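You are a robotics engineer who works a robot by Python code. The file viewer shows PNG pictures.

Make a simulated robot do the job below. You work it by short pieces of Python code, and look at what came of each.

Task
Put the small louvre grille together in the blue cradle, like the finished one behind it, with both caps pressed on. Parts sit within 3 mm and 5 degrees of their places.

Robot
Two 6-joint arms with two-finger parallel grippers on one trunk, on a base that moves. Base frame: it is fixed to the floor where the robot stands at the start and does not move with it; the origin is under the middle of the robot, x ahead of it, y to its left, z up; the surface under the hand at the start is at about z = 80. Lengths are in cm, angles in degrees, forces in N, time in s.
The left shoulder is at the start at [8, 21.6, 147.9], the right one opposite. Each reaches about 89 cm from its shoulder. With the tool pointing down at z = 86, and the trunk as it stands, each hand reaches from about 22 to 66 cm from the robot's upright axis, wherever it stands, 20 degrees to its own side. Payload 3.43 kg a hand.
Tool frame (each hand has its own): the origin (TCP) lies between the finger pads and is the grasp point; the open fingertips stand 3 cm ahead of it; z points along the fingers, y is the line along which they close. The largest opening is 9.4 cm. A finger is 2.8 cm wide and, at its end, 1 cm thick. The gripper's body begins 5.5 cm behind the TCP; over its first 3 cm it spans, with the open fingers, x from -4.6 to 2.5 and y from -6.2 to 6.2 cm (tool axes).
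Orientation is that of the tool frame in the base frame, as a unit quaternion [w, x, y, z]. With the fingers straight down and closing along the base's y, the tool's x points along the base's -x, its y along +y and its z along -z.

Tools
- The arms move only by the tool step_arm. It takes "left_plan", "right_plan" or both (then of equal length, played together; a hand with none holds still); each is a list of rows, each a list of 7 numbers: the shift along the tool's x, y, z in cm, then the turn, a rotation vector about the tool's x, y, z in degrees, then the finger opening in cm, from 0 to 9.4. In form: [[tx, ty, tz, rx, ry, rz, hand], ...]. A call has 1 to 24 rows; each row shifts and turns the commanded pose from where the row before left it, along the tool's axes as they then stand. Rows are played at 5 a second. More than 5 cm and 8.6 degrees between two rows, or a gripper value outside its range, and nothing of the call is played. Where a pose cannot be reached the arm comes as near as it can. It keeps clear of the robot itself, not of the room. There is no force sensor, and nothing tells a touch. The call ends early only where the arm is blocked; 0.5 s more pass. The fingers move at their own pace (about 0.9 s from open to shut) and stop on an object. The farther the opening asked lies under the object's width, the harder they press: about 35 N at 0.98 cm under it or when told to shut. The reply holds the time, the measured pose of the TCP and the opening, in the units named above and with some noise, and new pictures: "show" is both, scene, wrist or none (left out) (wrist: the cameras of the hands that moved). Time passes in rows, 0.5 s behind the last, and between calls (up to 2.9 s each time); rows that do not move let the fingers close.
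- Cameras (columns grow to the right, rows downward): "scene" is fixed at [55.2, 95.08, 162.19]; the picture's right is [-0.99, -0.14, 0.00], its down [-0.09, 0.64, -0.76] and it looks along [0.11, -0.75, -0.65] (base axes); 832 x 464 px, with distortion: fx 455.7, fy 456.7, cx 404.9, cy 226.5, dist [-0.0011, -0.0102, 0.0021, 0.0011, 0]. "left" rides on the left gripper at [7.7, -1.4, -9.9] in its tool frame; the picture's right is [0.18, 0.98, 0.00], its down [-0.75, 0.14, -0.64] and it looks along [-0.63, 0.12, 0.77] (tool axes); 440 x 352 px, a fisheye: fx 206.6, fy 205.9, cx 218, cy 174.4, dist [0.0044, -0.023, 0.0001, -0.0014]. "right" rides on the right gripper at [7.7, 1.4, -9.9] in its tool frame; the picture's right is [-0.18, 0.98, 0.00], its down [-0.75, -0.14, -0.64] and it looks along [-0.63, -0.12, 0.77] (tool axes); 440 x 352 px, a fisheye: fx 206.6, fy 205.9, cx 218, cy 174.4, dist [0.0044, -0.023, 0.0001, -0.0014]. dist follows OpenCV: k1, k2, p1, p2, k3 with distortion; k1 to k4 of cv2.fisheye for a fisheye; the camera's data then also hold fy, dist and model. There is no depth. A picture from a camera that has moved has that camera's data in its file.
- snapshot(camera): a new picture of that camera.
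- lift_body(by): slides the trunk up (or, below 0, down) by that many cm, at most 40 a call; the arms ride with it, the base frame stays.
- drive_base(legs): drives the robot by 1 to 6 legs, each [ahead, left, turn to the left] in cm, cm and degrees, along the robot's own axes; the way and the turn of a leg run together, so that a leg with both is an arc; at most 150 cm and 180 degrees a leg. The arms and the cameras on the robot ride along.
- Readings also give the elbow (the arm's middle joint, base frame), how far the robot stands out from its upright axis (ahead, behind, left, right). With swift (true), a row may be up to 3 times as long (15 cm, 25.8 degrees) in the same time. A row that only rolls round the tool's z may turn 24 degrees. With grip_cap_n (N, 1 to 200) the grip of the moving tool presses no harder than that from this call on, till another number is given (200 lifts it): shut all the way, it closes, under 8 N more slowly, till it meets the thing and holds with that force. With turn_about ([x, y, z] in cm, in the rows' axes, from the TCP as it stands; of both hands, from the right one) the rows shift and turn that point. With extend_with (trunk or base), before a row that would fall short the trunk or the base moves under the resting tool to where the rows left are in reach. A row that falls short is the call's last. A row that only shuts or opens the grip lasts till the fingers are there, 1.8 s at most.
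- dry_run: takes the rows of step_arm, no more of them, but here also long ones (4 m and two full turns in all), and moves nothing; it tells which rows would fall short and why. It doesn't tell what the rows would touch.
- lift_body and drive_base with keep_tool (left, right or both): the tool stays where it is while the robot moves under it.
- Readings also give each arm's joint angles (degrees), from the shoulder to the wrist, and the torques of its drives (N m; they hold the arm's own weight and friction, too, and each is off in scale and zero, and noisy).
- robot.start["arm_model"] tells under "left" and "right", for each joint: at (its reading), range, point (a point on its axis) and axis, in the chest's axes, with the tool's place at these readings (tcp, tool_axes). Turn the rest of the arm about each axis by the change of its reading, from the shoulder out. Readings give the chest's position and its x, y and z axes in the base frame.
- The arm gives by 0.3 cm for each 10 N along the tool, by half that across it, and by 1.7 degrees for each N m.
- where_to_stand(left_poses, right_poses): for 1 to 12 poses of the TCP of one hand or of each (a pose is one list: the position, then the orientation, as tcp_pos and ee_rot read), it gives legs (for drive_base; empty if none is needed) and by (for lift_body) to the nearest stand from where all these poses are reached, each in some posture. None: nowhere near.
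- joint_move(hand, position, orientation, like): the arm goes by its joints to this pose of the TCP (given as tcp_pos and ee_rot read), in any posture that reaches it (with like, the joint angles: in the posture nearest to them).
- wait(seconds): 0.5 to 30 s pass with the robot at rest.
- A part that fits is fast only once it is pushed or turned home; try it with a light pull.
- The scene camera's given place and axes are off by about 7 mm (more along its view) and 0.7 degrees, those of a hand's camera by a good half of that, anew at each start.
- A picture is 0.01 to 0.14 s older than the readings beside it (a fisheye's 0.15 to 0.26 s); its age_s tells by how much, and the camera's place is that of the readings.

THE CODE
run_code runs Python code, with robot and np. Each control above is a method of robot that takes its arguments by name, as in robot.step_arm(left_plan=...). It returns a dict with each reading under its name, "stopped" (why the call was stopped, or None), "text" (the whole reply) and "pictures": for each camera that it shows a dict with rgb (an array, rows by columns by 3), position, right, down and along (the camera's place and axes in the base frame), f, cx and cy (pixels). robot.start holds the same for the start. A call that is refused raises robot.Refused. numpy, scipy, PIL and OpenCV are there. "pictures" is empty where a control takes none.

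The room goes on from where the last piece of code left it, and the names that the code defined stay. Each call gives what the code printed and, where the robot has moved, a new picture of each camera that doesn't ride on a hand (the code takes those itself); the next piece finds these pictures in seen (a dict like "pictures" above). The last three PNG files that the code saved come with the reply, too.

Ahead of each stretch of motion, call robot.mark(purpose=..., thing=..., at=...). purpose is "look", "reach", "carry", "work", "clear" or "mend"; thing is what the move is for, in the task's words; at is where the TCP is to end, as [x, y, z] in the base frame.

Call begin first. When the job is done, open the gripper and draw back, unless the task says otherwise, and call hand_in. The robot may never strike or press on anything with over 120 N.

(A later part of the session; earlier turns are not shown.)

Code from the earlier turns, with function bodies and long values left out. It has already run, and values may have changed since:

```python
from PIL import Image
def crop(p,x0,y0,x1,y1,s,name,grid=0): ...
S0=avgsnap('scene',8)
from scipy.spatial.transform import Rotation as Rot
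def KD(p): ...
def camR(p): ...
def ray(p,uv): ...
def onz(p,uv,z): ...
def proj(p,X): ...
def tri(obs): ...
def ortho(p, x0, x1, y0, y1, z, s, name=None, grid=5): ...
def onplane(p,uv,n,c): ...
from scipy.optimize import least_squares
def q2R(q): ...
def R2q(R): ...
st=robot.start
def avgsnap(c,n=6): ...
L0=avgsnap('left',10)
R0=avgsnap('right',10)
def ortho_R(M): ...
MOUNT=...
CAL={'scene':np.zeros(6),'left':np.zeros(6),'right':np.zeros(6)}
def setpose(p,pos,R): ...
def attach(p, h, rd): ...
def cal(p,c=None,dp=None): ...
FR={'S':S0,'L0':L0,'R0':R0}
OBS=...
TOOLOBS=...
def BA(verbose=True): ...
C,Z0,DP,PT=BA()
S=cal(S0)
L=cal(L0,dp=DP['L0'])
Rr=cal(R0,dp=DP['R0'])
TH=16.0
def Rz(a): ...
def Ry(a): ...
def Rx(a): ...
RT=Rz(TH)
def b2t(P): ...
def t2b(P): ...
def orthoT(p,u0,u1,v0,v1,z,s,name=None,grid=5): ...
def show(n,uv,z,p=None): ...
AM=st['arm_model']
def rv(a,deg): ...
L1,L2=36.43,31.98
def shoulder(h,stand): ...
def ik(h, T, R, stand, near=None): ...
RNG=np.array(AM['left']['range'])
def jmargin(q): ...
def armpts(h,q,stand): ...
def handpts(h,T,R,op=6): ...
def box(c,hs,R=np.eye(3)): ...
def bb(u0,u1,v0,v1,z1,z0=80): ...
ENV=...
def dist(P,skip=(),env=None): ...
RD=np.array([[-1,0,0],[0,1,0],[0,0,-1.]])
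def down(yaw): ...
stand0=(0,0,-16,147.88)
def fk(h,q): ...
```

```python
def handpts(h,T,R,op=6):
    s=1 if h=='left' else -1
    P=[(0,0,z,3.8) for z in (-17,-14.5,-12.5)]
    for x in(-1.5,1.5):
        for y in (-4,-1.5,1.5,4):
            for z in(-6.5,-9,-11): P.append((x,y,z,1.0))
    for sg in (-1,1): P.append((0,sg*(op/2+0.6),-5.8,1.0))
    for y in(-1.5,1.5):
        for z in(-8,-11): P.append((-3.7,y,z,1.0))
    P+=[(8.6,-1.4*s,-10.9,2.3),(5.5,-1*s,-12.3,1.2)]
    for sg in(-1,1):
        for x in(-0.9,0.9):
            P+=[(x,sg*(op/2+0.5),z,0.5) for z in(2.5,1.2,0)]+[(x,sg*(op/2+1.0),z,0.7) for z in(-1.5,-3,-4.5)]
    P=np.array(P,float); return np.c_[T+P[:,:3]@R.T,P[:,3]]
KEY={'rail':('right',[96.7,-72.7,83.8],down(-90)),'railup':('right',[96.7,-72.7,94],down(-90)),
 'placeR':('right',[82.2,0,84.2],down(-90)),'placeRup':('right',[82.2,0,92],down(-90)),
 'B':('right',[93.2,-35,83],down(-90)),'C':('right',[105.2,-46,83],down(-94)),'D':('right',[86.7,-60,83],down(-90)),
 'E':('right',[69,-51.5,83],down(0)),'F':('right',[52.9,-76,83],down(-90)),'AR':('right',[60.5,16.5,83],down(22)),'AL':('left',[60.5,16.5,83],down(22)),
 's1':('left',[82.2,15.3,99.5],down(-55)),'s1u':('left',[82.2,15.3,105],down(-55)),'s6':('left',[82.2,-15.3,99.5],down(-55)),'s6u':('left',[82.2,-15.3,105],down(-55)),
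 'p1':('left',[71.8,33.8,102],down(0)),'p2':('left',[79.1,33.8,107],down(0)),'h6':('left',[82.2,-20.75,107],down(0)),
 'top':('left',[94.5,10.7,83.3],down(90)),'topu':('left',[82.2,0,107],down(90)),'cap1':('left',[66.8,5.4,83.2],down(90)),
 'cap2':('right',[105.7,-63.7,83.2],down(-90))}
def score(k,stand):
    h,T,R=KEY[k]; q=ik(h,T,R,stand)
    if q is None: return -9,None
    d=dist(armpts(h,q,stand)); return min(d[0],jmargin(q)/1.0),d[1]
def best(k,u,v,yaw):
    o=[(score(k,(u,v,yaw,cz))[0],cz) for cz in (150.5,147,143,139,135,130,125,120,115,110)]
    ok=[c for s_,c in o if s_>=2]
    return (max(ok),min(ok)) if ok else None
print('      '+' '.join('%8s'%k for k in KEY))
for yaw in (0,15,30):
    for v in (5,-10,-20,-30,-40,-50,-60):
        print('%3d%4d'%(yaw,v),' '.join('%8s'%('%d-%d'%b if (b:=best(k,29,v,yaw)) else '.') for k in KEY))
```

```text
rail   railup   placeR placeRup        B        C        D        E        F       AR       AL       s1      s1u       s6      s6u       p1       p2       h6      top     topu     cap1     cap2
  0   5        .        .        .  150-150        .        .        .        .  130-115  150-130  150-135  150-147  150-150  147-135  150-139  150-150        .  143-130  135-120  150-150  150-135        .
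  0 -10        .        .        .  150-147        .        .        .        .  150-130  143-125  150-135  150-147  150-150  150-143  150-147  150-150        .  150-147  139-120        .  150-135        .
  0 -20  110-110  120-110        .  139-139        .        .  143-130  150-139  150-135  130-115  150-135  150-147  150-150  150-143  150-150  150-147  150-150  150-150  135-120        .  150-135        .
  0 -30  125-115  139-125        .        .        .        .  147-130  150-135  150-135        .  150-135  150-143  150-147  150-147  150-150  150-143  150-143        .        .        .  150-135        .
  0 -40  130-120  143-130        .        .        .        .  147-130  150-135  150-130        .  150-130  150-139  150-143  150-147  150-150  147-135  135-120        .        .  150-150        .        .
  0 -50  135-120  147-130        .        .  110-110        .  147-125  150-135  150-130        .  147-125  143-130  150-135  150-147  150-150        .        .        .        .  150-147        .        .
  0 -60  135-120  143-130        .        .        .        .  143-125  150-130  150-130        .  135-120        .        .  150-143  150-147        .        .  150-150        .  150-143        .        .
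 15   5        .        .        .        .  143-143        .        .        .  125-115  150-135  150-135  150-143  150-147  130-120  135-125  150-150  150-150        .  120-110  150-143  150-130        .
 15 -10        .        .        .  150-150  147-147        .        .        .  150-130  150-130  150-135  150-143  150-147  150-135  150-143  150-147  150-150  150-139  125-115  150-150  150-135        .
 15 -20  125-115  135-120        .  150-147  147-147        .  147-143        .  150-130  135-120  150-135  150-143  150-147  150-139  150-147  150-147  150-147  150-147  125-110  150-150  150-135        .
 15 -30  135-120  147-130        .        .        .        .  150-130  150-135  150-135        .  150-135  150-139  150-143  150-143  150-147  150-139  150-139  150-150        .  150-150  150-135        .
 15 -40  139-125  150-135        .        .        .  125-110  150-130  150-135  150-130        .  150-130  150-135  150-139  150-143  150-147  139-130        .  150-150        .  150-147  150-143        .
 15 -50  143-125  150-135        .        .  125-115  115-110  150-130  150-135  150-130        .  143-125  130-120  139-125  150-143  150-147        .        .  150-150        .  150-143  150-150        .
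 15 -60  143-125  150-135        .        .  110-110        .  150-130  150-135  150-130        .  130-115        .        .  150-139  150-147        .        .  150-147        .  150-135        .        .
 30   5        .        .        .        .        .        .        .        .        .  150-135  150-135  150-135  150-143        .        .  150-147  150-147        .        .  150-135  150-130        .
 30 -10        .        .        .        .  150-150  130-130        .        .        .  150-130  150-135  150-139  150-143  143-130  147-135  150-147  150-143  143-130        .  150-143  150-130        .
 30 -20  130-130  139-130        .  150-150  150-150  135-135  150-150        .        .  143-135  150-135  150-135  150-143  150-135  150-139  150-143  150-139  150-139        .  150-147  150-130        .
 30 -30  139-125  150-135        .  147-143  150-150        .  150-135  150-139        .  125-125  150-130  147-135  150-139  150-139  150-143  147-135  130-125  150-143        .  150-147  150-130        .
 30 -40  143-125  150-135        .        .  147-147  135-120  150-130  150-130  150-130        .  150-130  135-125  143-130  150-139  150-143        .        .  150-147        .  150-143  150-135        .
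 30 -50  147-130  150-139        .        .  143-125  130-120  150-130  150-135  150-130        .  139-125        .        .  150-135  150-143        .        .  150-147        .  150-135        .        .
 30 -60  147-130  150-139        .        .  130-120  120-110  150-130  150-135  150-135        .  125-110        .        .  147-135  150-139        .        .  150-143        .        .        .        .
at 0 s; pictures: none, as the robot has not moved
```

```python
print('wall foot',b2t(onz(Rr,[[108,115],[85,80],[62,45],[50,32]],0)))
print('scene wall foot',b2t(onz(S,[[480,206.5],[545,201],[710,186]],0)))
print('cabinet',b2t(onz(L,[[372,62.5],[360,135]],0)), b2t(onz(L,[[380,105]],30)))
KEY['placeR']=('right',[82.2,0,84.7],down(-90)); KEY['rail']=('right',[96.7,-72.7,84.3],down(-90))
def full(k,stand):
    h,T,R=KEY[k]; q=ik(h,T,R,stand)
    if q is None: return None
    return dist(armpts(h,q,stand)),round(q[3]),round(jmargin(q))
out=[]
for u in (22,24,26,28):
  for yaw in (10,15,20,25,30,35):
    for v in range(-34,12,2):
      for cz in (150.3,149,147.9,146):
        f=full('placeR',(u,v,yaw,cz))
        if f and f[1]>=30: out.append((f[0][0],u,v,yaw,cz,f))
out.sort(key=lambda o:-o[0])
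for o in out[:25]: print(o)
```

```text
wall foot [[  49.89 -119.58    0.  ]
 [  20.62 -117.71    0.  ]
 [ -12.03 -117.53   -0.  ]
 [ -29.51 -120.53    0.  ]]
scene wall foot [[  11.33 -121.91    0.  ]
 [ -27.07 -121.77    0.  ]
 [-130.51 -122.58    0.  ]]
cabinet [[ 66.74 114.75   0.  ]
 [122.99 116.21   0.  ]] [[ 86.  100.1  30. ]]
(2.0, 28, -20, 30, 150.3, ((2.0, 'sheet'), 30, 8))
(1.7, 28, -24, 35, 149, ((1.7, 'sheet'), 32, 10))
(1.7, 28, -22, 35, 150.3, ((1.7, 'sheet'), 34, 12))
(1.4, 24, -18, 35, 150.3, ((1.4, 'sheet'), 32, 10))
(1.4, 26, -22, 35, 149, ((1.4, 'sheet'), 32, 10))
(1.4, 26, -20, 35, 150.3, ((1.4, 'sheet'), 34, 12))
(1.3, 24, -20, 35, 149, ((1.3, 'sheet'), 31, 9))
(1.3, 28, -20, 25, 147.9, ((1.3, 'sheet'), 30, 8))
(1.2, 26, -14, 25, 150.3, ((1.2, 'sheet'), 33, 11))
(1.2, 28, -16, 25, 150.3, ((1.2, 'sheet'), 35, 13))
(1.1, 22, -12, 30, 150.3, ((1.1, 'sheet'), 31, 9))
(1.1, 28, -10, 15, 150.3, ((1.1, 'sheet'), 33, 11))
(1.1, 28, -18, 25, 149, ((1.1, 'sheet'), 34, 12))
(1.0, 24, -8, 20, 150.3, ((1.0, 'sheet'), 30, 8))
(1.0, 26, -16, 25, 149, ((1.0, 'sheet'), 32, 10))
(1.0, 28, -14, 15, 147.9, ((1.0, 'sheet'), 30, 8))
(1.0, 28, -22, 30, 147.9, ((1.0, 'sheet'), 35, 13))
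(0.9, 24, -4, 15, 150.3, ((0.9, 'sheet'), 30, 8))
(0.9, 28, -12, 15, 149, ((0.9, 'sheet'), 32, 10))
(0.9, 28, -22, 25, 146, ((0.9, 'sheet'), 31, 9))
(0.9, 28, -18, 30, 150.3, ((0.9, 'sheet'), 39, 17))
(0.8, 22, -8, 25, 150.3, ((0.8, 'sheet'), 32, 10))
(0.8, 22, -16, 30, 147.9, ((0.8, 'sheet'), 30, 8))
(0.8, 22, -14, 30, 149, ((0.8, 'sheet'), 32, 10))
(0.8, 24, -10, 20, 149, ((0.8, 'sheet'), 31, 9))
at 0 s; pictures: none, as the robot has not moved
```

```python
from scipy.spatial.transform import Slerp
from scipy.ndimage import gaussian_filter1d
ENV['window']=bb(-200,200,-140,-117,250,0)
LAST=dict(st); LOG=[]
def standnow(rd=None):
    rd=rd or LAST; c=b2t(rd['chest position']); ax=np.array(rd['chest axes'][0])
    return (c[0],c[1],np.degrees(np.arctan2(ax[1],ax[0]))-TH,c[2])
def meas(h,rd=None):
    rd=rd or LAST; return b2t(rd[h+'_tcp_pos']),RT.T@q2R(rd[h+'_ee_rot'])
CUR={h:meas(h) for h in('left','right')}; GR={'left':9.4,'right':9.4}
def rotv(Ra,Rb): return np.degrees(Rot.from_matrix(Ra.T@Rb).as_rotvec())
def dense(way,rnd):
    # way: [(T,R,grip)], corners rounded over rnd rows
    Ts=[];Qs=[];Gs=[]
    for (T0,R0_,g0),(T1,R1,g1) in zip(way[:-1],way[1:]):
        T0=np.array(T0,float);T1=np.array(T1,float)
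        c=max(np.linalg.norm(T1-T0)/4.7,np.linalg.norm(rotv(R0_,R1))/8.2,0.05); n=max(2,int(round(c*40)))
        t=np.arange(n)/n
        Ts.append(T0+(T1-T0)*t[:,None]); Qs.append(Slerp([0,1],Rot.from_matrix([R0_,R1]))(t).as_quat()); Gs.append(g0+(g1-g0)*t)
    Ts.append([way[-1][0]]);Qs.append([Rot.from_matrix(way[-1][1]).as_quat()]);Gs.append([way[-1][2]])
    Ts=np.vstack(Ts);Qs=np.vstack(Qs);Gs=np.concatenate(Gs)
    for i in range(1,len(Qs)):
        if Qs[i]@Qs[i-1]<0: Qs[i]*=-1
    A=np.c_[Ts,Qs,Gs]
    if rnd>0 and len(way)>2:
        k=min(int(rnd*40*3),len(A)-1)
        B=np.vstack([2*A[0]-A[k:0:-1],A,2*A[-1]-A[-2:-k-2:-1]])
        A=gaussian_filter1d(B,max(k/3,0.5),axis=0,mode='nearest',truncate=3)[k:k+len(A)]
    return A
def nrows(A,speed): 
    c=(len(A)-1)/40/speed; return max(1,int(np.ceil(c+min(c,2.0))))
def sample(A,n,speed):
    c=(len(A)-1)/40/speed; ra=min(n/2,max(n-c,1e-3))   # trapezoid speed profile
    ra=min(ra,max(2.0,n/3))
    t=np.arange(1,n+1,dtype=float)
    s=np.where(t<ra,t*t/(2*ra),np.where(t>n-ra,(n-ra)-(n-t)**2/(2*ra),t-ra/2))/(n-ra)
    x=np.clip(s,0,1)*(len(A)-1)
    B=np.stack([np.interp(x,np.arange(len(A)),A[:,j]) for j in range(8)],1)
    return [(b[:3],Rot.from_quat(b[3:7]).as_matrix(),float(b[7])) for b in B]
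def plan(ways,speed=1.0,rnd=0.5,cur=None,gr=None,n=None):
    cur=cur or CUR; gr=gr or GR; D={}
    for h,w in ways.items():
        full_=[(cur[h][0],cur[h][1],gr[h])]
        for x in w: full_.append((np.array(x[0],float),x[1] if x[1] is not None else full_[-1][1],x[2] if len(x)>2 and x[2] is not None else full_[-1][2]))
        D[h]=dense(full_,rnd)
    n=n or max(nrows(A,speed) for A in D.values())
    return {h:sample(A,n,speed) for h,A in D.items()}
def torows(h,ps,cur=None):
    T,R=(cur or CUR)[h]; rows=[]
    for T1,R1,g in ps:
        rows.append([float(x) for x in np.r_[(T1-T)@R,rotv(R,R1),min(9.4,max(0,g))]]); T,R=T1,R1
    return rows
HELD={'left':None,'right':None}  # spheres in tool axes
def check(P,stand=None,skip=(),cur=None,verbose=True,ops={}):
    stand=stand or standnow(); cur=cur or CUR; n=len(next(iter(P.values()))); out={}; pts={}
    for h in('left','right'):
        ps=P.get(h,[(cur[h][0],cur[h][1],GR[h])]*n); q=None; m=[(99,),(99,),(99,),(99,)]; pts[h]=[]; dq=0
        if cur is CUR and stand==standnow(): q=np.array(LAST[h+'_joint angles'])
        for i,(T,R,g) in enumerate(ps):
            q1=ik(h,T,R,stand,q)
            if q1 is None: m[0]=(-99,'unreach',i); pts[h].append(handpts(h,T,R,g)); continue
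            if q is not None: dq=max(dq,np.abs(q1-q).max())
            q=q1; a=armpts(h,q,stand); b=handpts(h,T,R,ops.get(h,g)); pts[h].append(np.vstack([a,b]))
            mm=np.minimum(q-RNG[:,0],RNG[:,1]-q); mm[2]=99; mm[3]=min(q[3]-22,147-q[3])
            c=[(round(float(mm.min()),1),'j%d'%(mm.argmin()+1),i),dist(a,skip)+(i,),dist(b,skip)+(i,)]
            if HELD[h] is not None: c.append(dist(np.c_[T+HELD[h][:,:3]@R.T,HELD[h][:,3]],skip)+(i,))
            for k,x in enumerate(c):
                if x[0]<m[k][0]: m[k]=x
        out[h]=m
        if verbose: print(h,'joint',m[0],'arm',m[1],'hand',m[2],'held',m[3],'dq %.0f'%dq,'q',None if q is None else q.round())
    dd=[(np.linalg.norm(a[:,None,:3]-b[None,:,:3],axis=2)-a[:,None,3]-b[None,:,3]).min() for a,b in zip(pts['left'],pts['right'])]
    if verbose: print('rows',n,'between arms %.1f'%min(dd))
    out['between']=min(dd); return out
def report(r,hs=('left','right')):
    print('t',r['t'],'stopped',r['stopped'],'stand',np.round(standnow(r),2))
    for h in hs:
        T,R=meas(h,r); print(' ',h,T,'err',T-CUR[h][0],np.degrees(Rot.from_matrix(R@CUR[h][1].T).as_rotvec()),'grip',r[h+'_grip_width'],'q',r[h+'_joint angles'],'tq',r[h+'_joint torques'])
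def go(P,**kw):
    global LAST
    rows={h:torows(h,P[h]) for h in P}; n=len(next(iter(rows.values())))
    k=int(np.ceil(n/24)); cuts=[round(n*i/k) for i in range(k+1)]
    for a,b in zip(cuts[:-1],cuts[1:]):
        r=robot.step_arm(show='none',**{h+'_plan':rows[h][a:b] for h in rows},**kw); LAST=r
        for h in P: CUR[h]=(P[h][b-1][0],P[h][b-1][1]); GR[h]=P[h][b-1][2]
        LOG.append((r,dict(CUR)))
        if r['stopped']: print('STOPPED',r['text']); break
    report(r,list(P)); return r
def dry(P):
    rows={h:torows(h,P[h])[:24] for h in P}
    print(robot.dry_run(**{h+'_plan':rows[h] for h in rows})['text'][:600])
def mark(purpose,thing,T): robot.mark(purpose=purpose,thing=thing,at=[round(float(x),1) for x in t2b(T)])
def leg(s0,s1):
    d=(Rz(-s0[2])@np.array([s1[0]-s0[0],s1[1]-s0[1],0]))[:2]; th=np.radians(s1[2]-s0[2])
    if abs(th)<1e-4: return [float(d[0]),float(d[1]),0.0]
    V=np.array([[np.sin(th),-(1-np.cos(th))],[1-np.cos(th),np.sin(th)]])/th
    a=np.linalg.solve(V,d); return [float(a[0]),float(a[1]),float(np.degrees(th))]
def along_leg(s0,l,f):
    th=np.radians(l[2]*f); a=np.array(l[:2])*f
    V=np.eye(2) if abs(th)<1e-6 else np.array([[np.sin(th),-(1-np.cos(th))],[1-np.cos(th),np.sin(th)]])/th
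    d=Rz(s0[2])@np.r_[V@a,0]; return (s0[0]+d[0],s0[1]+d[1],s0[2]+l[2]*f,s0[3])
def ride(pose,s0,s1):
    dR=Rz(s1[2]-s0[2]); return dR@(np.array(pose[0])-np.array([s0[0],s0[1],s0[3]]))+np.array([s1[0],s1[1],s1[3]]),dR@pose[1]
def checkdrive(s0,s1,cur,skip=()):
    l=leg(s0,s1); print('leg',np.round(l,1))
    for h in cur:
        q=ik(h,*cur[h],s0); m=[(99,),(99,),(99,)]
        for f in np.linspace(0,1,25):
            s=along_leg(s0,l,f); T,R=ride(cur[h],s0,s)
            c=[dist(armpts(h,q,s),skip),dist(handpts(h,T,R,GR[h]),skip)]
            if HELD[h] is not None: c.append(dist(np.c_[T+HELD[h][:,:3]@R.T,HELD[h][:,3]],skip))
            for k,x in enumerate(c):
                if x[0]<m[k][0]: m[k]=x+(round(f,2),)
        print(h,m,'ends',T)
    ss=np.array([along_leg(s0,l,f) for f in np.linspace(0,1,25)])
    print('max u %.1f'%ss[:,0].max(),'legs',[np.hypot(ss[:,0]-a,ss[:,1]-b).min().round(1) for a,b in((49.5,40),(49.5,-104))])
    return l
s0=standnow(); R2=(25,-65,-28,s0[3])
TL,RL=ride(([96.7,-72.7,114],down(-90)),R2,s0); print(TL)
TR=Rz(-16)@np.array([39,-15,103.]); RR=Rz(-16+10)@Ry(-10)@RD
P=plan({'left':[(TL+[-5,5,0],down(-45),8.5),(TL,RL,7.5)],'right':[(TR,RR,9.4)]})
check(P); dry(P)
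l=checkdrive(s0,R2,{'left':(TL,RL),'right':(TR,RR)})
for cz in (140,138,136,134,132): print(cz,ik('left',[96.7,-72.7,84.3],down(-90),R2[:3]+(cz,)))
# stay cables of the base: where their upper ends may be
for a,b in (([553,380],[660,208]),([553,380],[800,87]),([564,319],[770,0]),([564,319],[655,210]),([681,417],[832,165])):
    n=np.cross(ray(S,a)[0],ray(S,b)[0]); c=n@S['position']
    print([ (y,round((c-n[1]*y-n[2]*140)/n[0],1)) for y in(-20,-10,0,10,20)])
```

```text
[ 71.77   7.33 114.  ]
left joint (-5.9, 'j6', 4) arm (22.8, 'sheet', 9) hand (8.5, 'sheet', 9) held (99,) dq 7 q [   5.   46.    0.   68.   -0. -113.  -67.]
right joint (-0.6, 'j6', 2) arm (24.6, 'sheet', 0) hand (11.4, 'sup', 0) held (99,) dq 6 q [ -12.   -8.    0.  126.   -0. -108.    2.]
rows 10 between arms 30.1
left hand would fall short: row 2, 3, 4, 5 (row 2: joint 5 at its end (1 is at the shoulder); short by 1.8 cm and 5.0 degrees; another posture of the arm reaches the last pose; with extend_with the robot looks for a place from which the rows are in reach)
leg [ 47.6 -51.  -12. ]
left [(10.8, 'wall', np.float64(1.0)), (4.5, 'sheet', np.float64(0.08)), (99,)] ends [ 96.7 -72.7 114. ]
right [(17.4, 'window', np.float64(1.0)), (14.2, 'window', np.float64(1.0)), (99,)] ends [ 52.36 -96.5  103.  ]
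max u 25.0 legs [np.float64(63.6), np.float64(46.1)]
140 None
138 [  5.14  48.19   0.    26.73  -0.   -74.92 -67.14]
136 [  5.14  45.16   0.    36.43  -0.   -81.59 -67.14]
134 [  5.14  43.67   0.    42.93  -0.   -86.6  -67.14]
132 [  5.14  42.88   0.    48.03  -0.   -90.91 -67.14]
[(-20, np.float64(-9.5)), (-10, np.float64(-3.6)), (0, np.float64(2.3)), (10, np.float64(8.3)), (20, np.float64(14.2))]
[(-20, np.float64(-25.8)), (-10, np.float64(-18.3)), (0, np.float64(-10.8)), (10, np.float64(-3.2)), (20, np.float64(4.3))]
[(-20, np.float64(-6.3)), (-10, np.float64(-0.6)), (0, np.float64(5.2)), (10, np.float64(10.9)), (20, np.float64(16.6))]
[(-20, np.float64(-18.0)), (-10, np.float64(-11.0)), (0, np.float64(-4.1)), (10, np.float64(2.8)), (20, np.float64(9.8))]
[(-20, np.float64(-34.9)), (-10, np.float64(-27.1)), (0, np.float64(-19.3)), (10, np.float64(-11.6)), (20, np.float64(-3.8))]
at 0 s; pictures: scene
```

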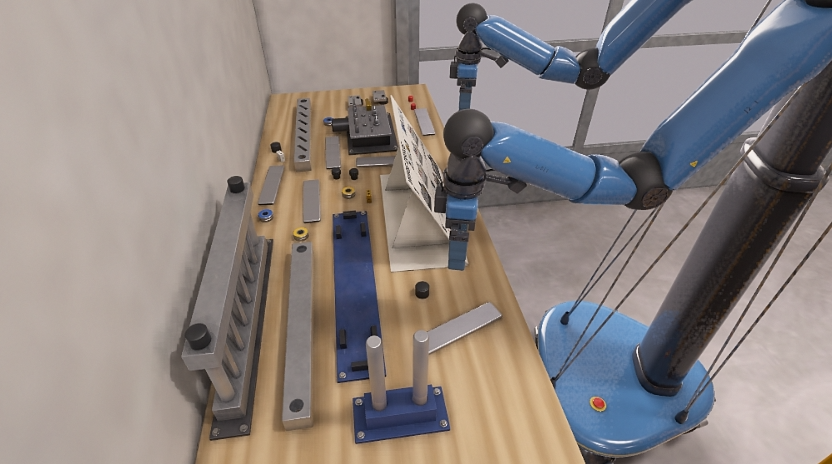

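```python
def lean(R,az,a): # pitch the fingers outward toward heading az by a degrees
    return Rz(az)@Ry(-a)@Rz(-az)@R
TL[2]=113.5
P=plan({'left':[([66.5,11.5,108.5],lean(down(-47),-8,3),8.5),(TL,RL,7.5)],'right':[((CUR['right'][0]+TR)/2,lean(down(-11),-15,7),9.4),(TR,RR,9.4)]})
c=check(P); dry(P)
if min(c['left'][0][0],c['right'][0][0])>0:
    mark('reach','bottom rail',TL); r=go(P)
    def look(h,name=None,n=4):
        p=attach(avgsnap(h,n),h,LAST)
        print(h,'cam-derived minus reading',b2t(p['T']-np.array(LAST[h+'_tcp_pos']))*2)
        if name: FR[name]=p
        return p
    L1_=look('left'); R1_=look('right')
    crop(L1_,0,0,440,280,3,'a.png',20); crop(R1_,0,0,440,280,3,'b.png',20)
```

```text
left joint (-0.1, 'j6', 0) arm (21.8, 'sheet', 4) hand (8.2, 'sheet', 8) held (99,) dq 7 q [   5.   46.    0.   67.   -0. -113.  -67.]
right joint (-0.1, 'j6', 1) arm (24.6, 'sheet', 0) hand (11.4, 'sup', 0) held (99,) dq 7 q [ -12.   -8.    0.  126.   -0. -108.    2.]
rows 10 between arms 30.0
every row is in reach
at 0 s; pictures: scene
```

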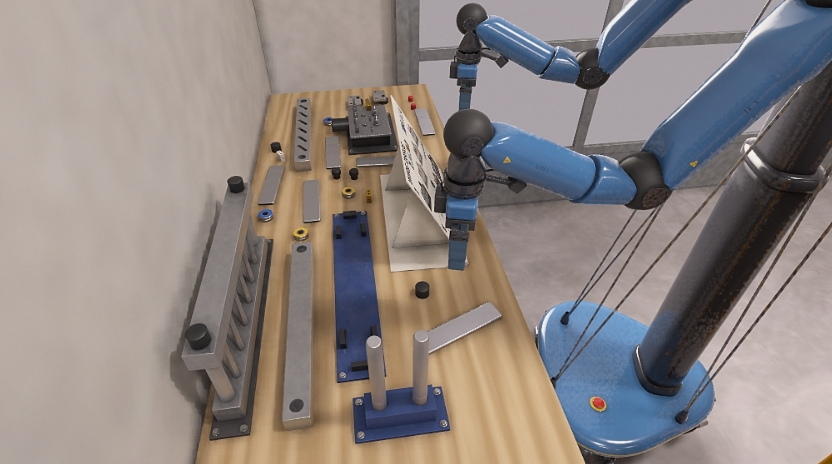

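```python
mark('reach','bottom rail',TL); r=go(P)
def look(h,name=None,n=4):
    p=attach(avgsnap(h,n),h,LAST)
    print(h,'cam-derived minus reading',b2t(p['T']-np.array(LAST[h+'_tcp_pos']))*2)
    if name: FR[name]=p
    return p
L1_=look('left'); R1_=look('right')
crop(L1_,0,0,440,280,3,'a.png',20); crop(R1_,0,0,440,280,3,'b.png',20)
```

```text
t 2.6 stopped None stand [  0.03  -0.04 -16.   147.88]
  left [ 71.78   7.3  113.42] err [ 0.01 -0.04 -0.08] [-0.08  0.08 -0.1 ] grip 8.01 q [5.0, 45.5, 0.0, 67.1, 0.0, -112.7, -67.1] tq [-0.33, 21.22, -1.09, 6.48, 0.06, 0.2, 0.11]
  right [ 33.35 -25.11 102.86] err [-0.    0.06 -0.14] [-0.05  0.11  0.01] grip 9.41 q [-12.3, -8.6, 0.0, 126.4, -0.4, -107.8, 2.2] tq [-0.2, 4.64, 0.09, 6.51, 0.1, 0.18, -0.02]
left cam-derived minus reading [ 0.03 -0.04 -0.01]
right cam-derived minus reading [0.05 0.23 0.07]
at 3 s; pictures: scene, a.png, b.png
```

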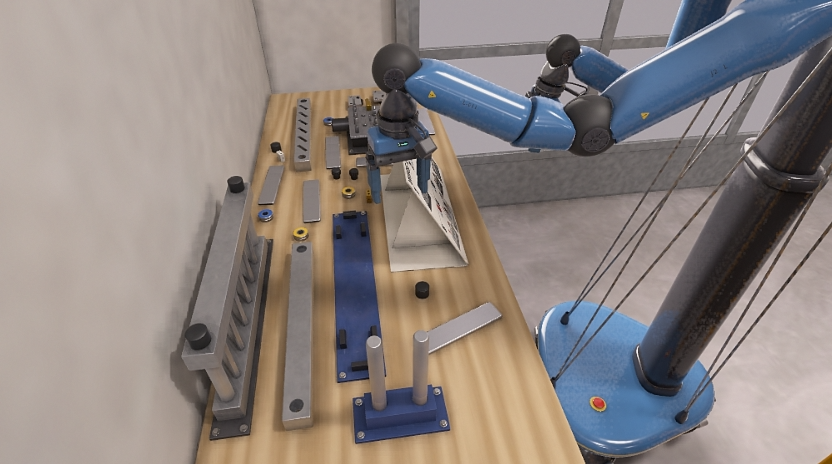

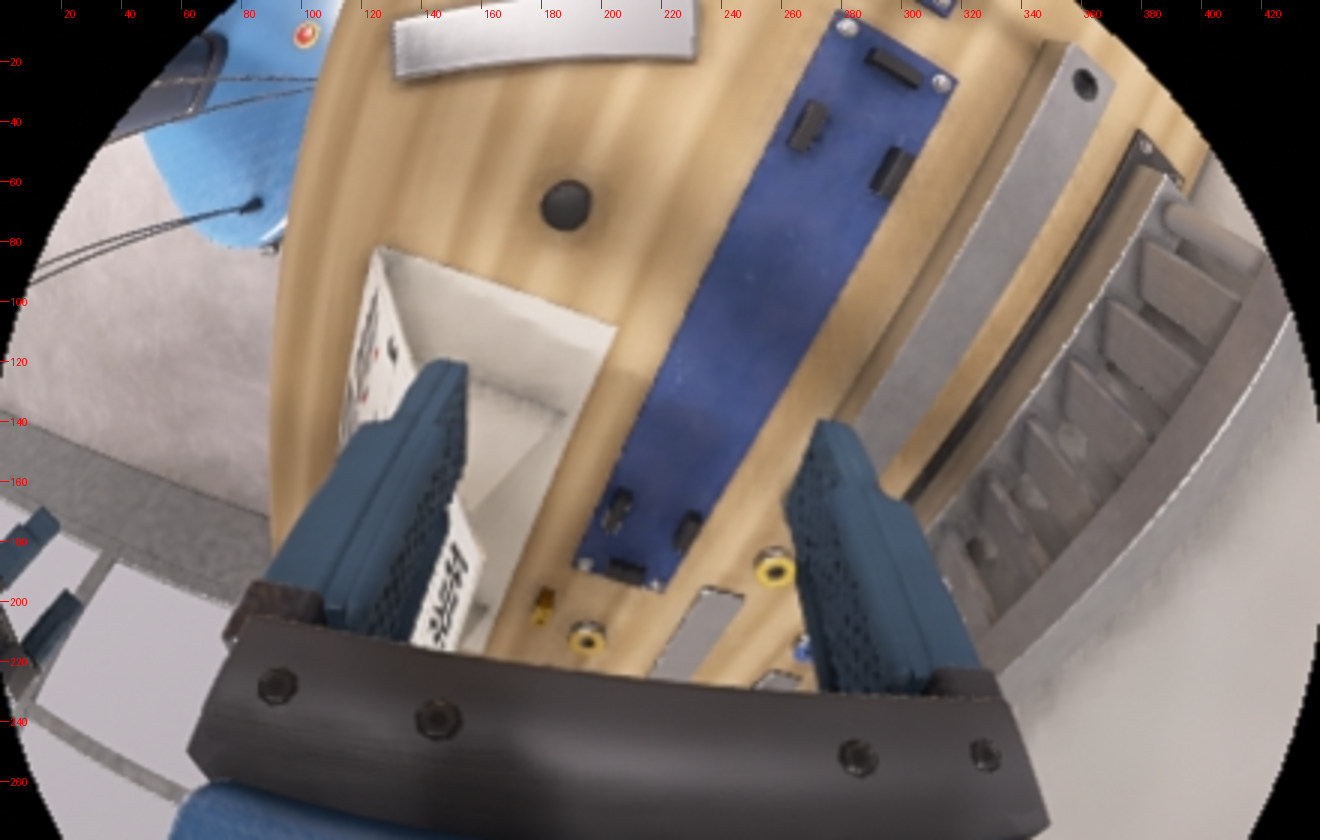

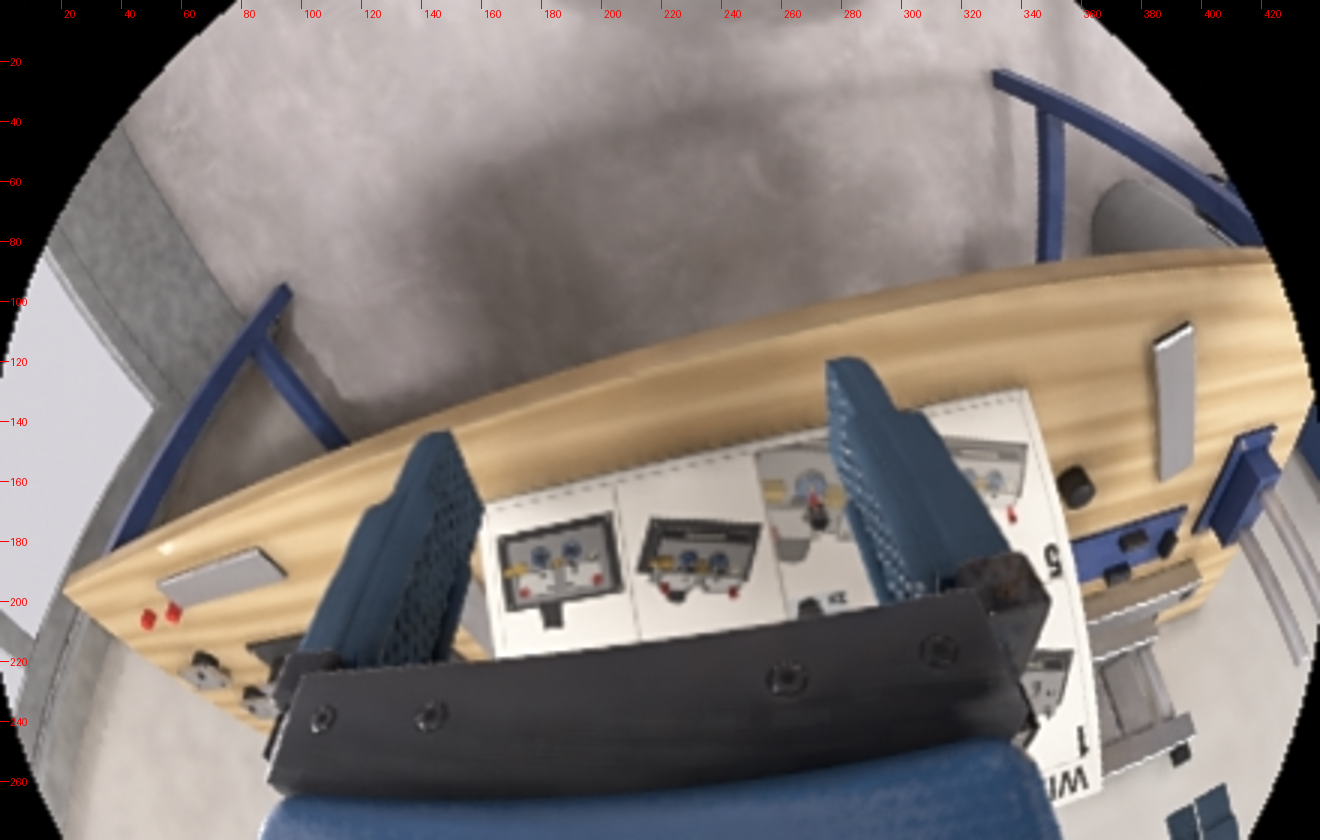

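```python
L1_=look('left','L1',8); FR['R1']=R1_
crop(L1_,250,0,380,85,11,'a.png',5); crop(L1_,170,150,280,235,12,'b.png',5); crop(L1_,300,35,440,235,6,'c.png',10)
```

```text
left cam-derived minus reading [ 0.03 -0.04 -0.01]
at 3 s; pictures: a.png, b.png, c.png
```

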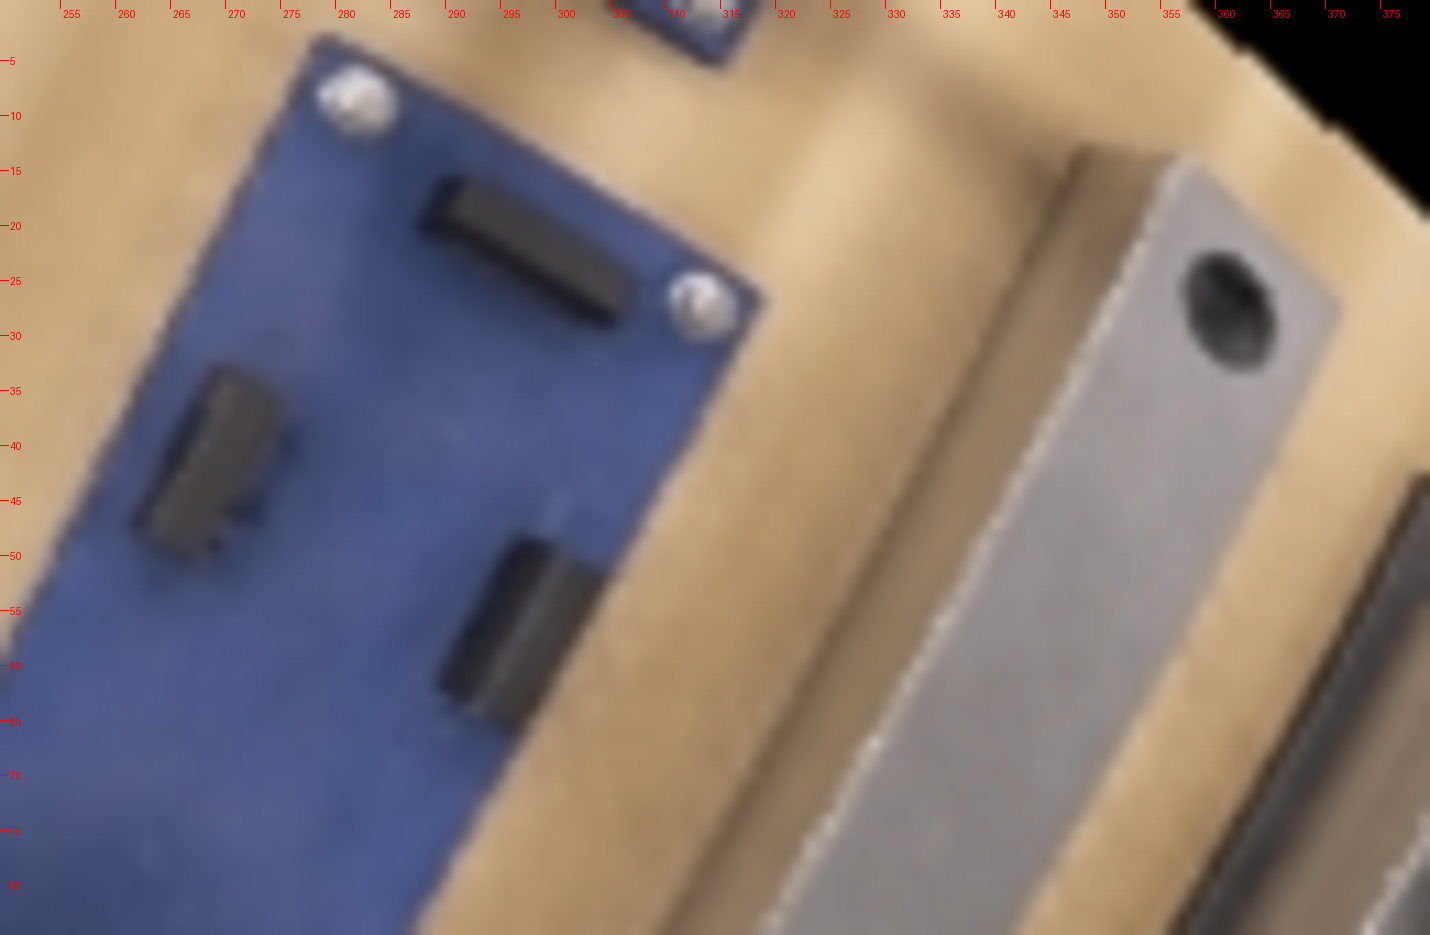

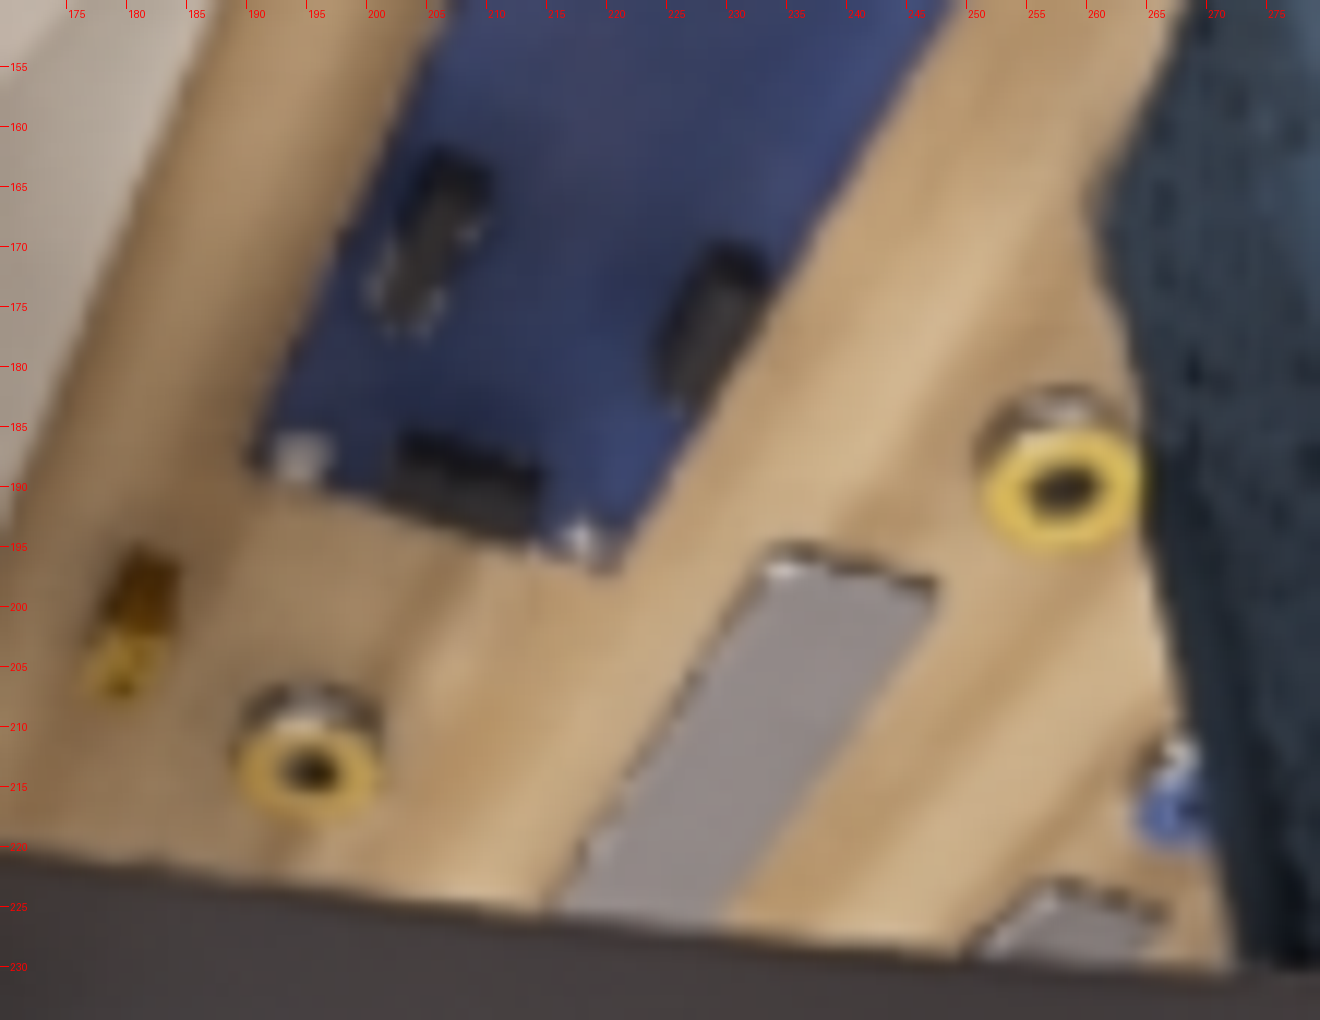

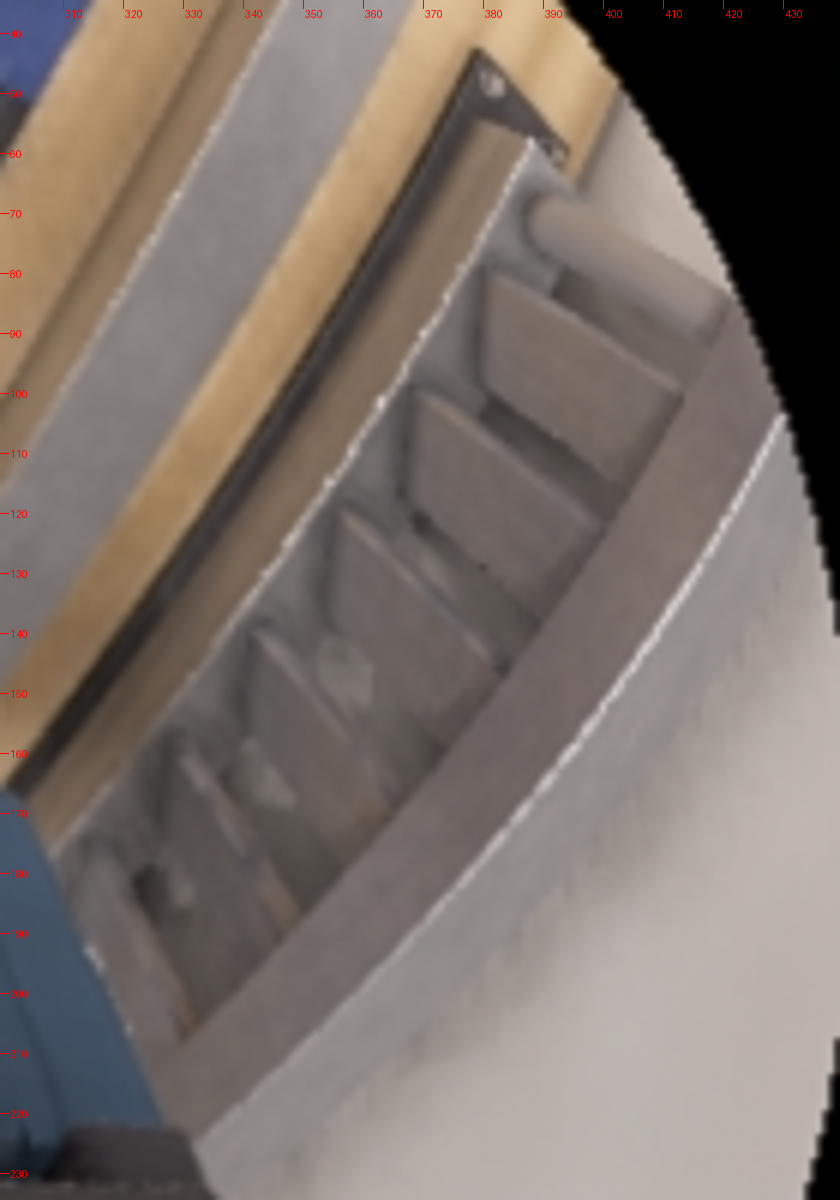

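```python
def addobs(n,*ob,h='keep'):
    if n not in OBS: OBS[n]=(None if h=='keep' else h,[])
    OBS[n][1].extend(ob)
addobs('cb_bl',('L1',(313.3,27.3)))
addobs('cb_fl',('L1',(281.9,8.8)),('L0',(268.8,151.3)),h=0.7)
addobs('cb_fr',('L1',(194.5,187.6)),('S',(362.3,212.5)),h=0.7)
addobs('cb_br',('L1',(217.8,194.7)),('S',(336,215)),h=0.7)
addobs('mb_fl',('L1',(381.3,48.2)),('S',(243.3,427.5)),h=0.7)
addobs('tr_hl',('L1',(361.3,27.8)),('S',(296,404.6)))
addobs('tr_fl',('L1',(357,13.7)),('S',(309.6,416.2)))
addobs('tr_bl',('L1',(371.3,27.2)),('S',(282,420.3)))
addobs('tr_flb',('L1',(347.5,12.8)),('S',(312.7,425.7)),h=0.0)
addobs('y1',('L1',(258.2,190.2)),('S',(300,231.5)))
addobs('y2',('L1',(195.5,213.8)),('S',(348,190)))
addobs('cap1',('L1',(188.3,68.5)))
addobs('shb',('L1',(205,108.7)),('S',(390.7,271.5)),h=0.2)
addobs('sh_bl',('R1',(341.7,129.5)))
addobs('red1',('R1',(57.5,203.7))); addobs('red2',('R1',(49,205.7))); addobs('tfr',('R1',(20.7,196.7))); addobs('F1',('R1',(86,182.3)))
C,Z0,DP,PT=BA(False); CAL.update(C)
for k in PT: print(k,b2t(PT[k]),[ (f,(proj(cal(FR[f],dp=DP.get(f)),PT[k])-uv).round(1).tolist()) for f,uv in OBS[k][1]])
from PIL import ImageDraw
def camT(p,dp=None):
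    q=cal(p,dp=dp); return setpose(q,b2t(q['position']),RT.T@camR(q))
def F(n): return camT(FR[n],DP.get(n))
def boxedges(c,hs,R=np.eye(3)):
    V=np.array([[x,y,z] for x in(-1,1) for y in(-1,1) for z in(-1,1)])*hs@R.T+c
    return [(V[i],V[j]) for i in range(8) for j in range(i) if bin(i^j).count('1')==1]
def circ(c,r,R=np.eye(3),n=16):
    a=np.linspace(0,2*np.pi,n+1); V=np.array(c)+np.c_[r*np.cos(a),r*np.sin(a),0*a]@R.T
    return list(zip(V[:-1],V[1:]))
def over(p,edges,win,s,name,col=(0,255,0),gain=1.0,grid=10):
    q=dict(p); q['rgb']=np.clip(255*(p['rgb']/255.)**(1/gain),0,255).astype(np.uint8)
    im=crop(q,*win,s,name,grid); d=ImageDraw.Draw(im)
    for e in edges:
        a,b=np.array(e[0]),np.array(e[1]); n=max(2,int(np.linalg.norm(b-a)))
        uv=(proj(p,a+(b-a)*np.linspace(0,1,n)[:,None])-win[:2]+0.5)*s
        d.line([tuple(x) for x in uv],fill=e[2] if len(e)>2 else col,width=1)
    im.save(name); return im
def top(p,u0,u1,v0,v1,z,s,name=None,grid=1,gain=1.0):
    q=dict(p); q['rgb']=np.clip(255*(p['rgb']/255.)**(1/gain),0,255).astype(np.uint8)
    return ortho(q,u0,u1,v0,v1,z,s,name,grid)
a=top(F('L1'),76,89,12,28,80.4,45,gain=1.6); b=top(F('L1'),76,89,-28,-12,80.4,45,gain=1.6)
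c=top(F('S'),76,89,12,28,80.4,45,gain=1.6); d=top(F('S'),76,89,-28,-12,80.4,45,gain=1.6)
def tile(ims,nc,name):
    w=max(i.width for i in ims);h=max(i.height for i in ims); I=Image.new('RGB',(w*nc,h*int(np.ceil(len(ims)/nc))))
    for k,i in enumerate(ims): I.paste(i,((k%nc)*w,(k//nc)*h))
    I.save(name)
tile([a,b,c,d],2,'d.png')
```

```text
cal {'scene': array([ 0.36, -0.96, -1.32,  0.09, -0.36,  0.37]), 'left': array([ 0.  ,  0.32,  0.49, -0.15,  0.01, -0.11]), 'right': array([ 0.31,  0.34, -0.16, -0.63, -0.18,  0.37])} z0 79.93684092179929 
sd [0.23 0.22 0.29 0.12 0.15 0.13 0.08 0.09 0.1  0.19 0.16 0.16 0.09 0.08 0.12 0.18 0.22 0.18 0.13]
hb_fr [67.95 30.7  80.63] [('S', [0.2, 0.0]), ('L0', [-0.1, 0.2])]
hb_fl [67.89 36.97 80.61] [('S', [0.2, -0.0]), ('L0', [-0.0, 0.2])]
cb_bl [85.63 24.92 80.65] [('S', [0.3, 0.3]), ('L0', [-0.7, 0.3]), ('L1', [0.2, -0.2])]
A1 [52.16 10.73 80.51] [('S', [-0.5, -0.3]), ('L0', [0.2, -0.3])]
A2 [50.54 14.85 80.61] [('S', [-0.2, 0.5]), ('L0', [-0.2, -0.1])]
cap1 [66.78  5.52 82.13] [('S', [-0.0, 0.0]), ('L0', [0.3, 0.0]), ('L1', [-0.2, 0.3])]
p1 [ 71.8   33.83 102.99] [('S', [0.2, 0.1]), ('L0', [-0.1, 0.2])]
p2 [ 79.06  33.8  102.93] [('S', [-0.1, -0.1]), ('L0', [0.1, -0.1])]
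sh_bl [54.1 -1.8 80.3] [('S', [-0.4, 0.2]), ('L0', [-0.2, -0.0]), ('R0', [-0.1, -0.1]), ('R1', [0.2, -0.3])]
F1 [ 50.56 -66.44  80.52] [('S', [-0.0, 0.2]), ('R0', [0.2, -0.1]), ('R1', [-0.4, 0.3])]
F2 [ 54.98 -66.55  80.53] [('S', [0.1, 0.1]), ('R0', [0.0, 0.1])]
F3 [ 50.5  -86.29  80.58] [('S', [-0.6, 0.1]), ('R0', [-0.2, -0.4])]
red1 [ 55.14 -88.25  80.94] [('S', [0.2, 0.0]), ('R0', [0.1, 0.3]), ('R1', [0.0, -0.2])]
red2 [ 55.24 -95.47  80.78] [('S', [0.0, 0.1]), ('R0', [0.0, 0.1]), ('R1', [-0.1, 0.0])]
tfr [  46.68 -110.72   79.93] [('S', [-0.2, -0.4]), ('R0', [-0.3, -0.4]), ('R1', [0.5, 0.0])]
wb [ 65.6  -58.92  80.62] [('S', [0.3, 0.2]), ('R0', [0.0, 0.3])]
mcap [106.24 -12.51 102.94] [('S', [0.1, 0.2]), ('R0', [-0.0, 0.3])]
cb_fl [78.2  24.72 80.64] [('L1', [-0.0, 0.1]), ('L0', [0.1, -0.0])]
cb_fr [ 78.64 -25.14  80.63] [('L1', [0.1, 0.1]), ('S', [0.1, 0.0])]
cb_br [ 85.92 -25.2   80.61] [('L1', [0.4, -0.0]), ('S', [0.3, -0.2])]
mb_fl [103.55  33.07  80.64] [('L1', [-0.0, -0.0]), ('S', [-0.0, -0.0])]
tr_hl [93.78 31.69 83.72] [('L1', [0.0, 0.0]), ('S', [0.0, 0.0])]
tr_fl [91.38 34.06 83.55] [('L1', [-0.2, -0.2]), ('S', [-0.2, -0.1])]
tr_bl [96.14 34.13 83.46] [('L1', [-0.0, -0.1]), ('S', [-0.1, -0.0])]
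tr_flb [91.29 34.02 79.92] [('L1', [0.1, -0.0]), ('S', [0.0, -0.0])]
y1 [ 95.55 -18.62  81.28] [('L1', [0.0, 0.1]), ('S', [0.0, 0.1])]
y2 [ 82.22 -34.88  81.76] [('L1', [-0.0, -0.0]), ('S', [-0.0, -0.0])]
shb [73.16 -2.09 80.1 ] [('L1', [0.1, -0.2]), ('S', [0.0, -0.4])]
at 3 s; pictures: d.png
```

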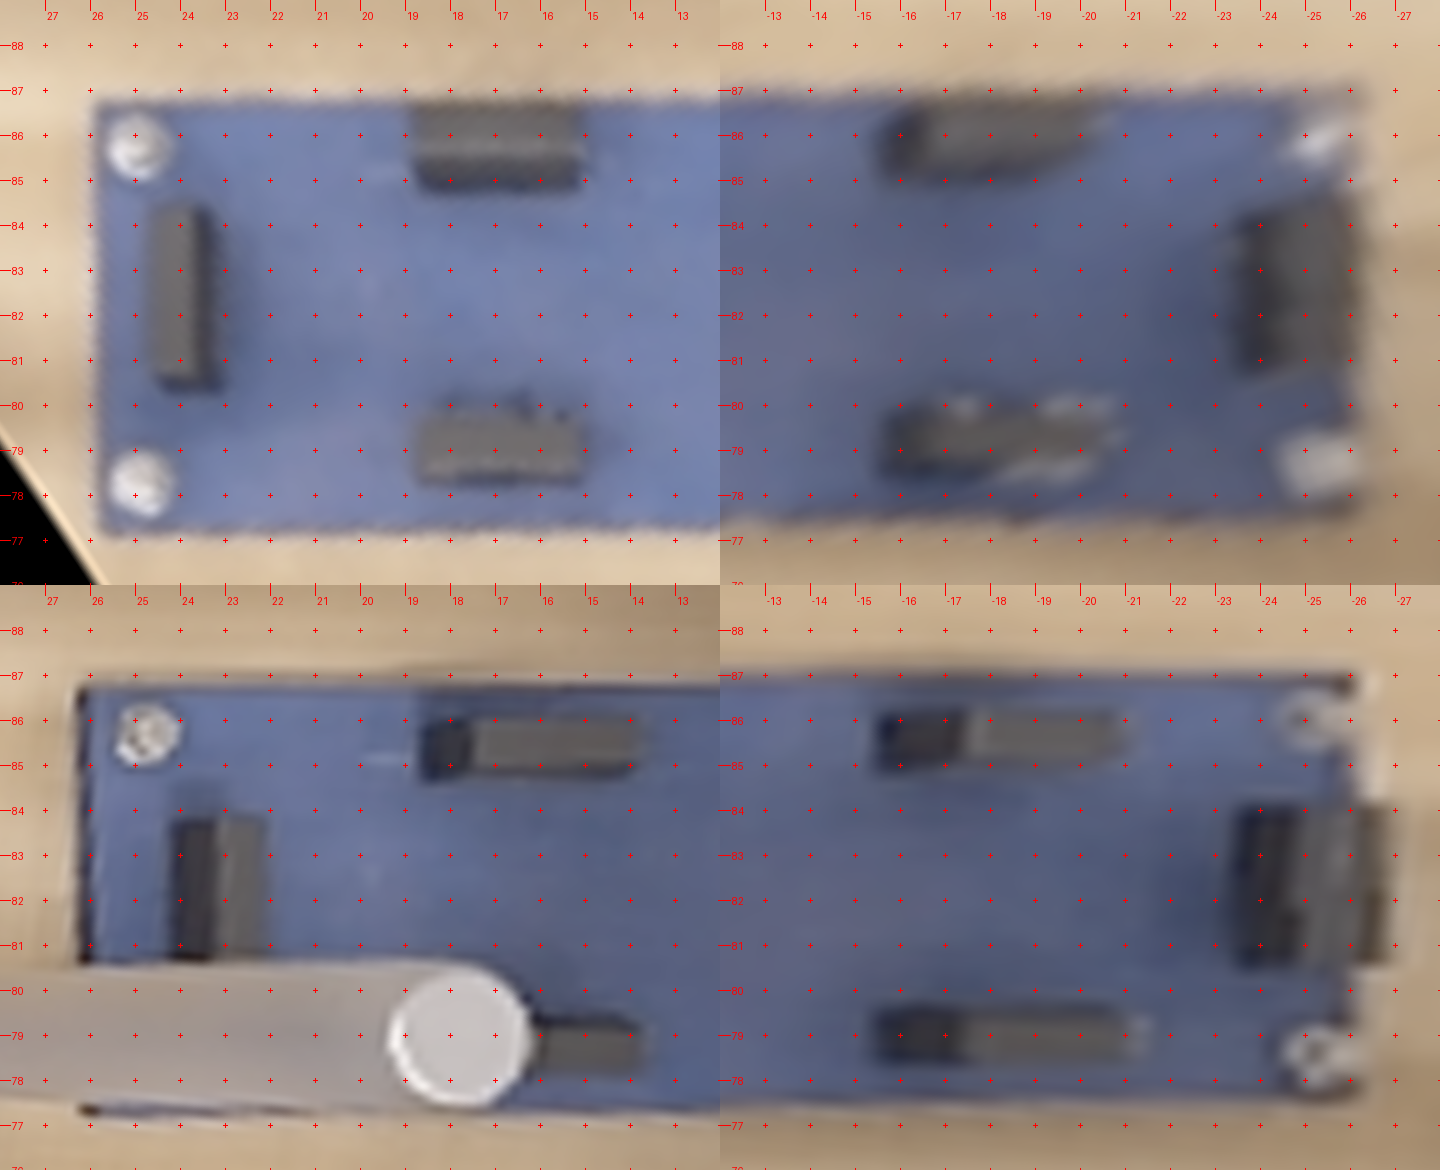

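```python
def sync(r,s0):
    # after a base or trunk move: the commanded poses ride along with the chest
    global LAST
    LAST=r; s1=standnow(r)
    for h in CUR: CUR[h]=ride(CUR[h],s0,s1)
    LOG.append((r,dict(CUR))); report(r)
def drive(s1):
    s0=standnow(); r=robot.drive_base(legs=[leg(s0,s1)]); sync(r,s0); return r
def trunk(by):
    s0=standnow(); r=robot.lift_body(by=float(by)); sync(r,s0); return r
checkdrive(standnow(),R2,CUR)
mark('reach','bottom rail',[96.7,-72.7,113.5]); r=drive(R2); print(r['text'])
L2_=look('left','L2',6); R2_=look('right',None,4)
crop(L2_,0,0,440,280,3,'a.png',20); crop(R2_,0,0,440,280,3,'b.png',20)
```

```text
leg [ 47.6 -51.  -12. ]
left [(10.8, 'wall', np.float64(1.0)), (4.2, 'sheet', np.float64(0.08)), (99,)] ends [ 96.71 -72.7  113.5 ]
right [(17.4, 'window', np.float64(1.0)), (14.2, 'window', np.float64(1.0)), (99,)] ends [ 52.37 -96.51 103.  ]
max u 25.0 legs [np.float64(63.6), np.float64(46.1)]
t 7.8 stopped None stand [ 24.72 -65.43 -28.18 147.92]
  left [ 96.4  -73.3  113.54] err [-0.01  0.05  0.  ] [-0.07  0.09  0.02] grip 7.51 q [5.1, 45.5, 0.0, 67.1, 0.0, -112.7, -67.2] tq [0.3, 20.66, -0.98, 6.64, 0.05, 0.16, 0.14]
  right [ 51.98 -96.99 102.96] err [-0.02  0.03 -0.08] [ 0.14  0.21 -0.  ] grip 9.41 q [-12.2, -8.6, 0.0, 126.4, -0.4, -107.9, 2.1] tq [-0.63, 3.87, -0.01, 6.98, 0.08, 0.25, -0.06]
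t: 7.8
left_tcp_pos: [112.87, -43.89, 113.54]
left_ee_rot: [0.0, 0.603, 0.798, -0.001]
left_grip_width: 7.51
left_joint angles: [5.1, 45.5, 0.0, 67.1, 0.0, -112.7, -67.2]
left_joint torques: [0.3, 20.66, -0.98, 6.64, 0.05, 0.16, 0.14]
left_elbow: [82.23, -40.23, 125.16]
right_tcp_pos: [76.7, -78.91, 102.96]
right_ee_rot: [0.085, 0.019, 0.996, -0.001]
right_grip_width: 9.41
right_joint angles: [-12.2, -8.6, 0.0, 126.4, -0.4, -107.9, 2.1]
right_joint torques: [-0.63, 3.87, -0.01, 6.98, 0.08, 0.25, -0.06]
right_elbow: [43.19, -78.95, 111.48]
trunk travel left (down, up): [-81.1, 2.9]
robot x, y, heading: [42.14, -56.48, -12.2]
stands out: [72.3, 35.2, 35.6, 30.4]
chest position: [41.8, -56.08, 147.92]
chest axes: [[0.9775, -0.2109, 0.0001], [0.2109, 0.9775, -0.0005], [0.0, 0.0005, 1.0]]
left cam-derived minus reading [-0.05 -0.05 -0.13]
right cam-derived minus reading [ 0.04  0.17 -0.01]
at 8 s; pictures: scene, a.png, b.png
```

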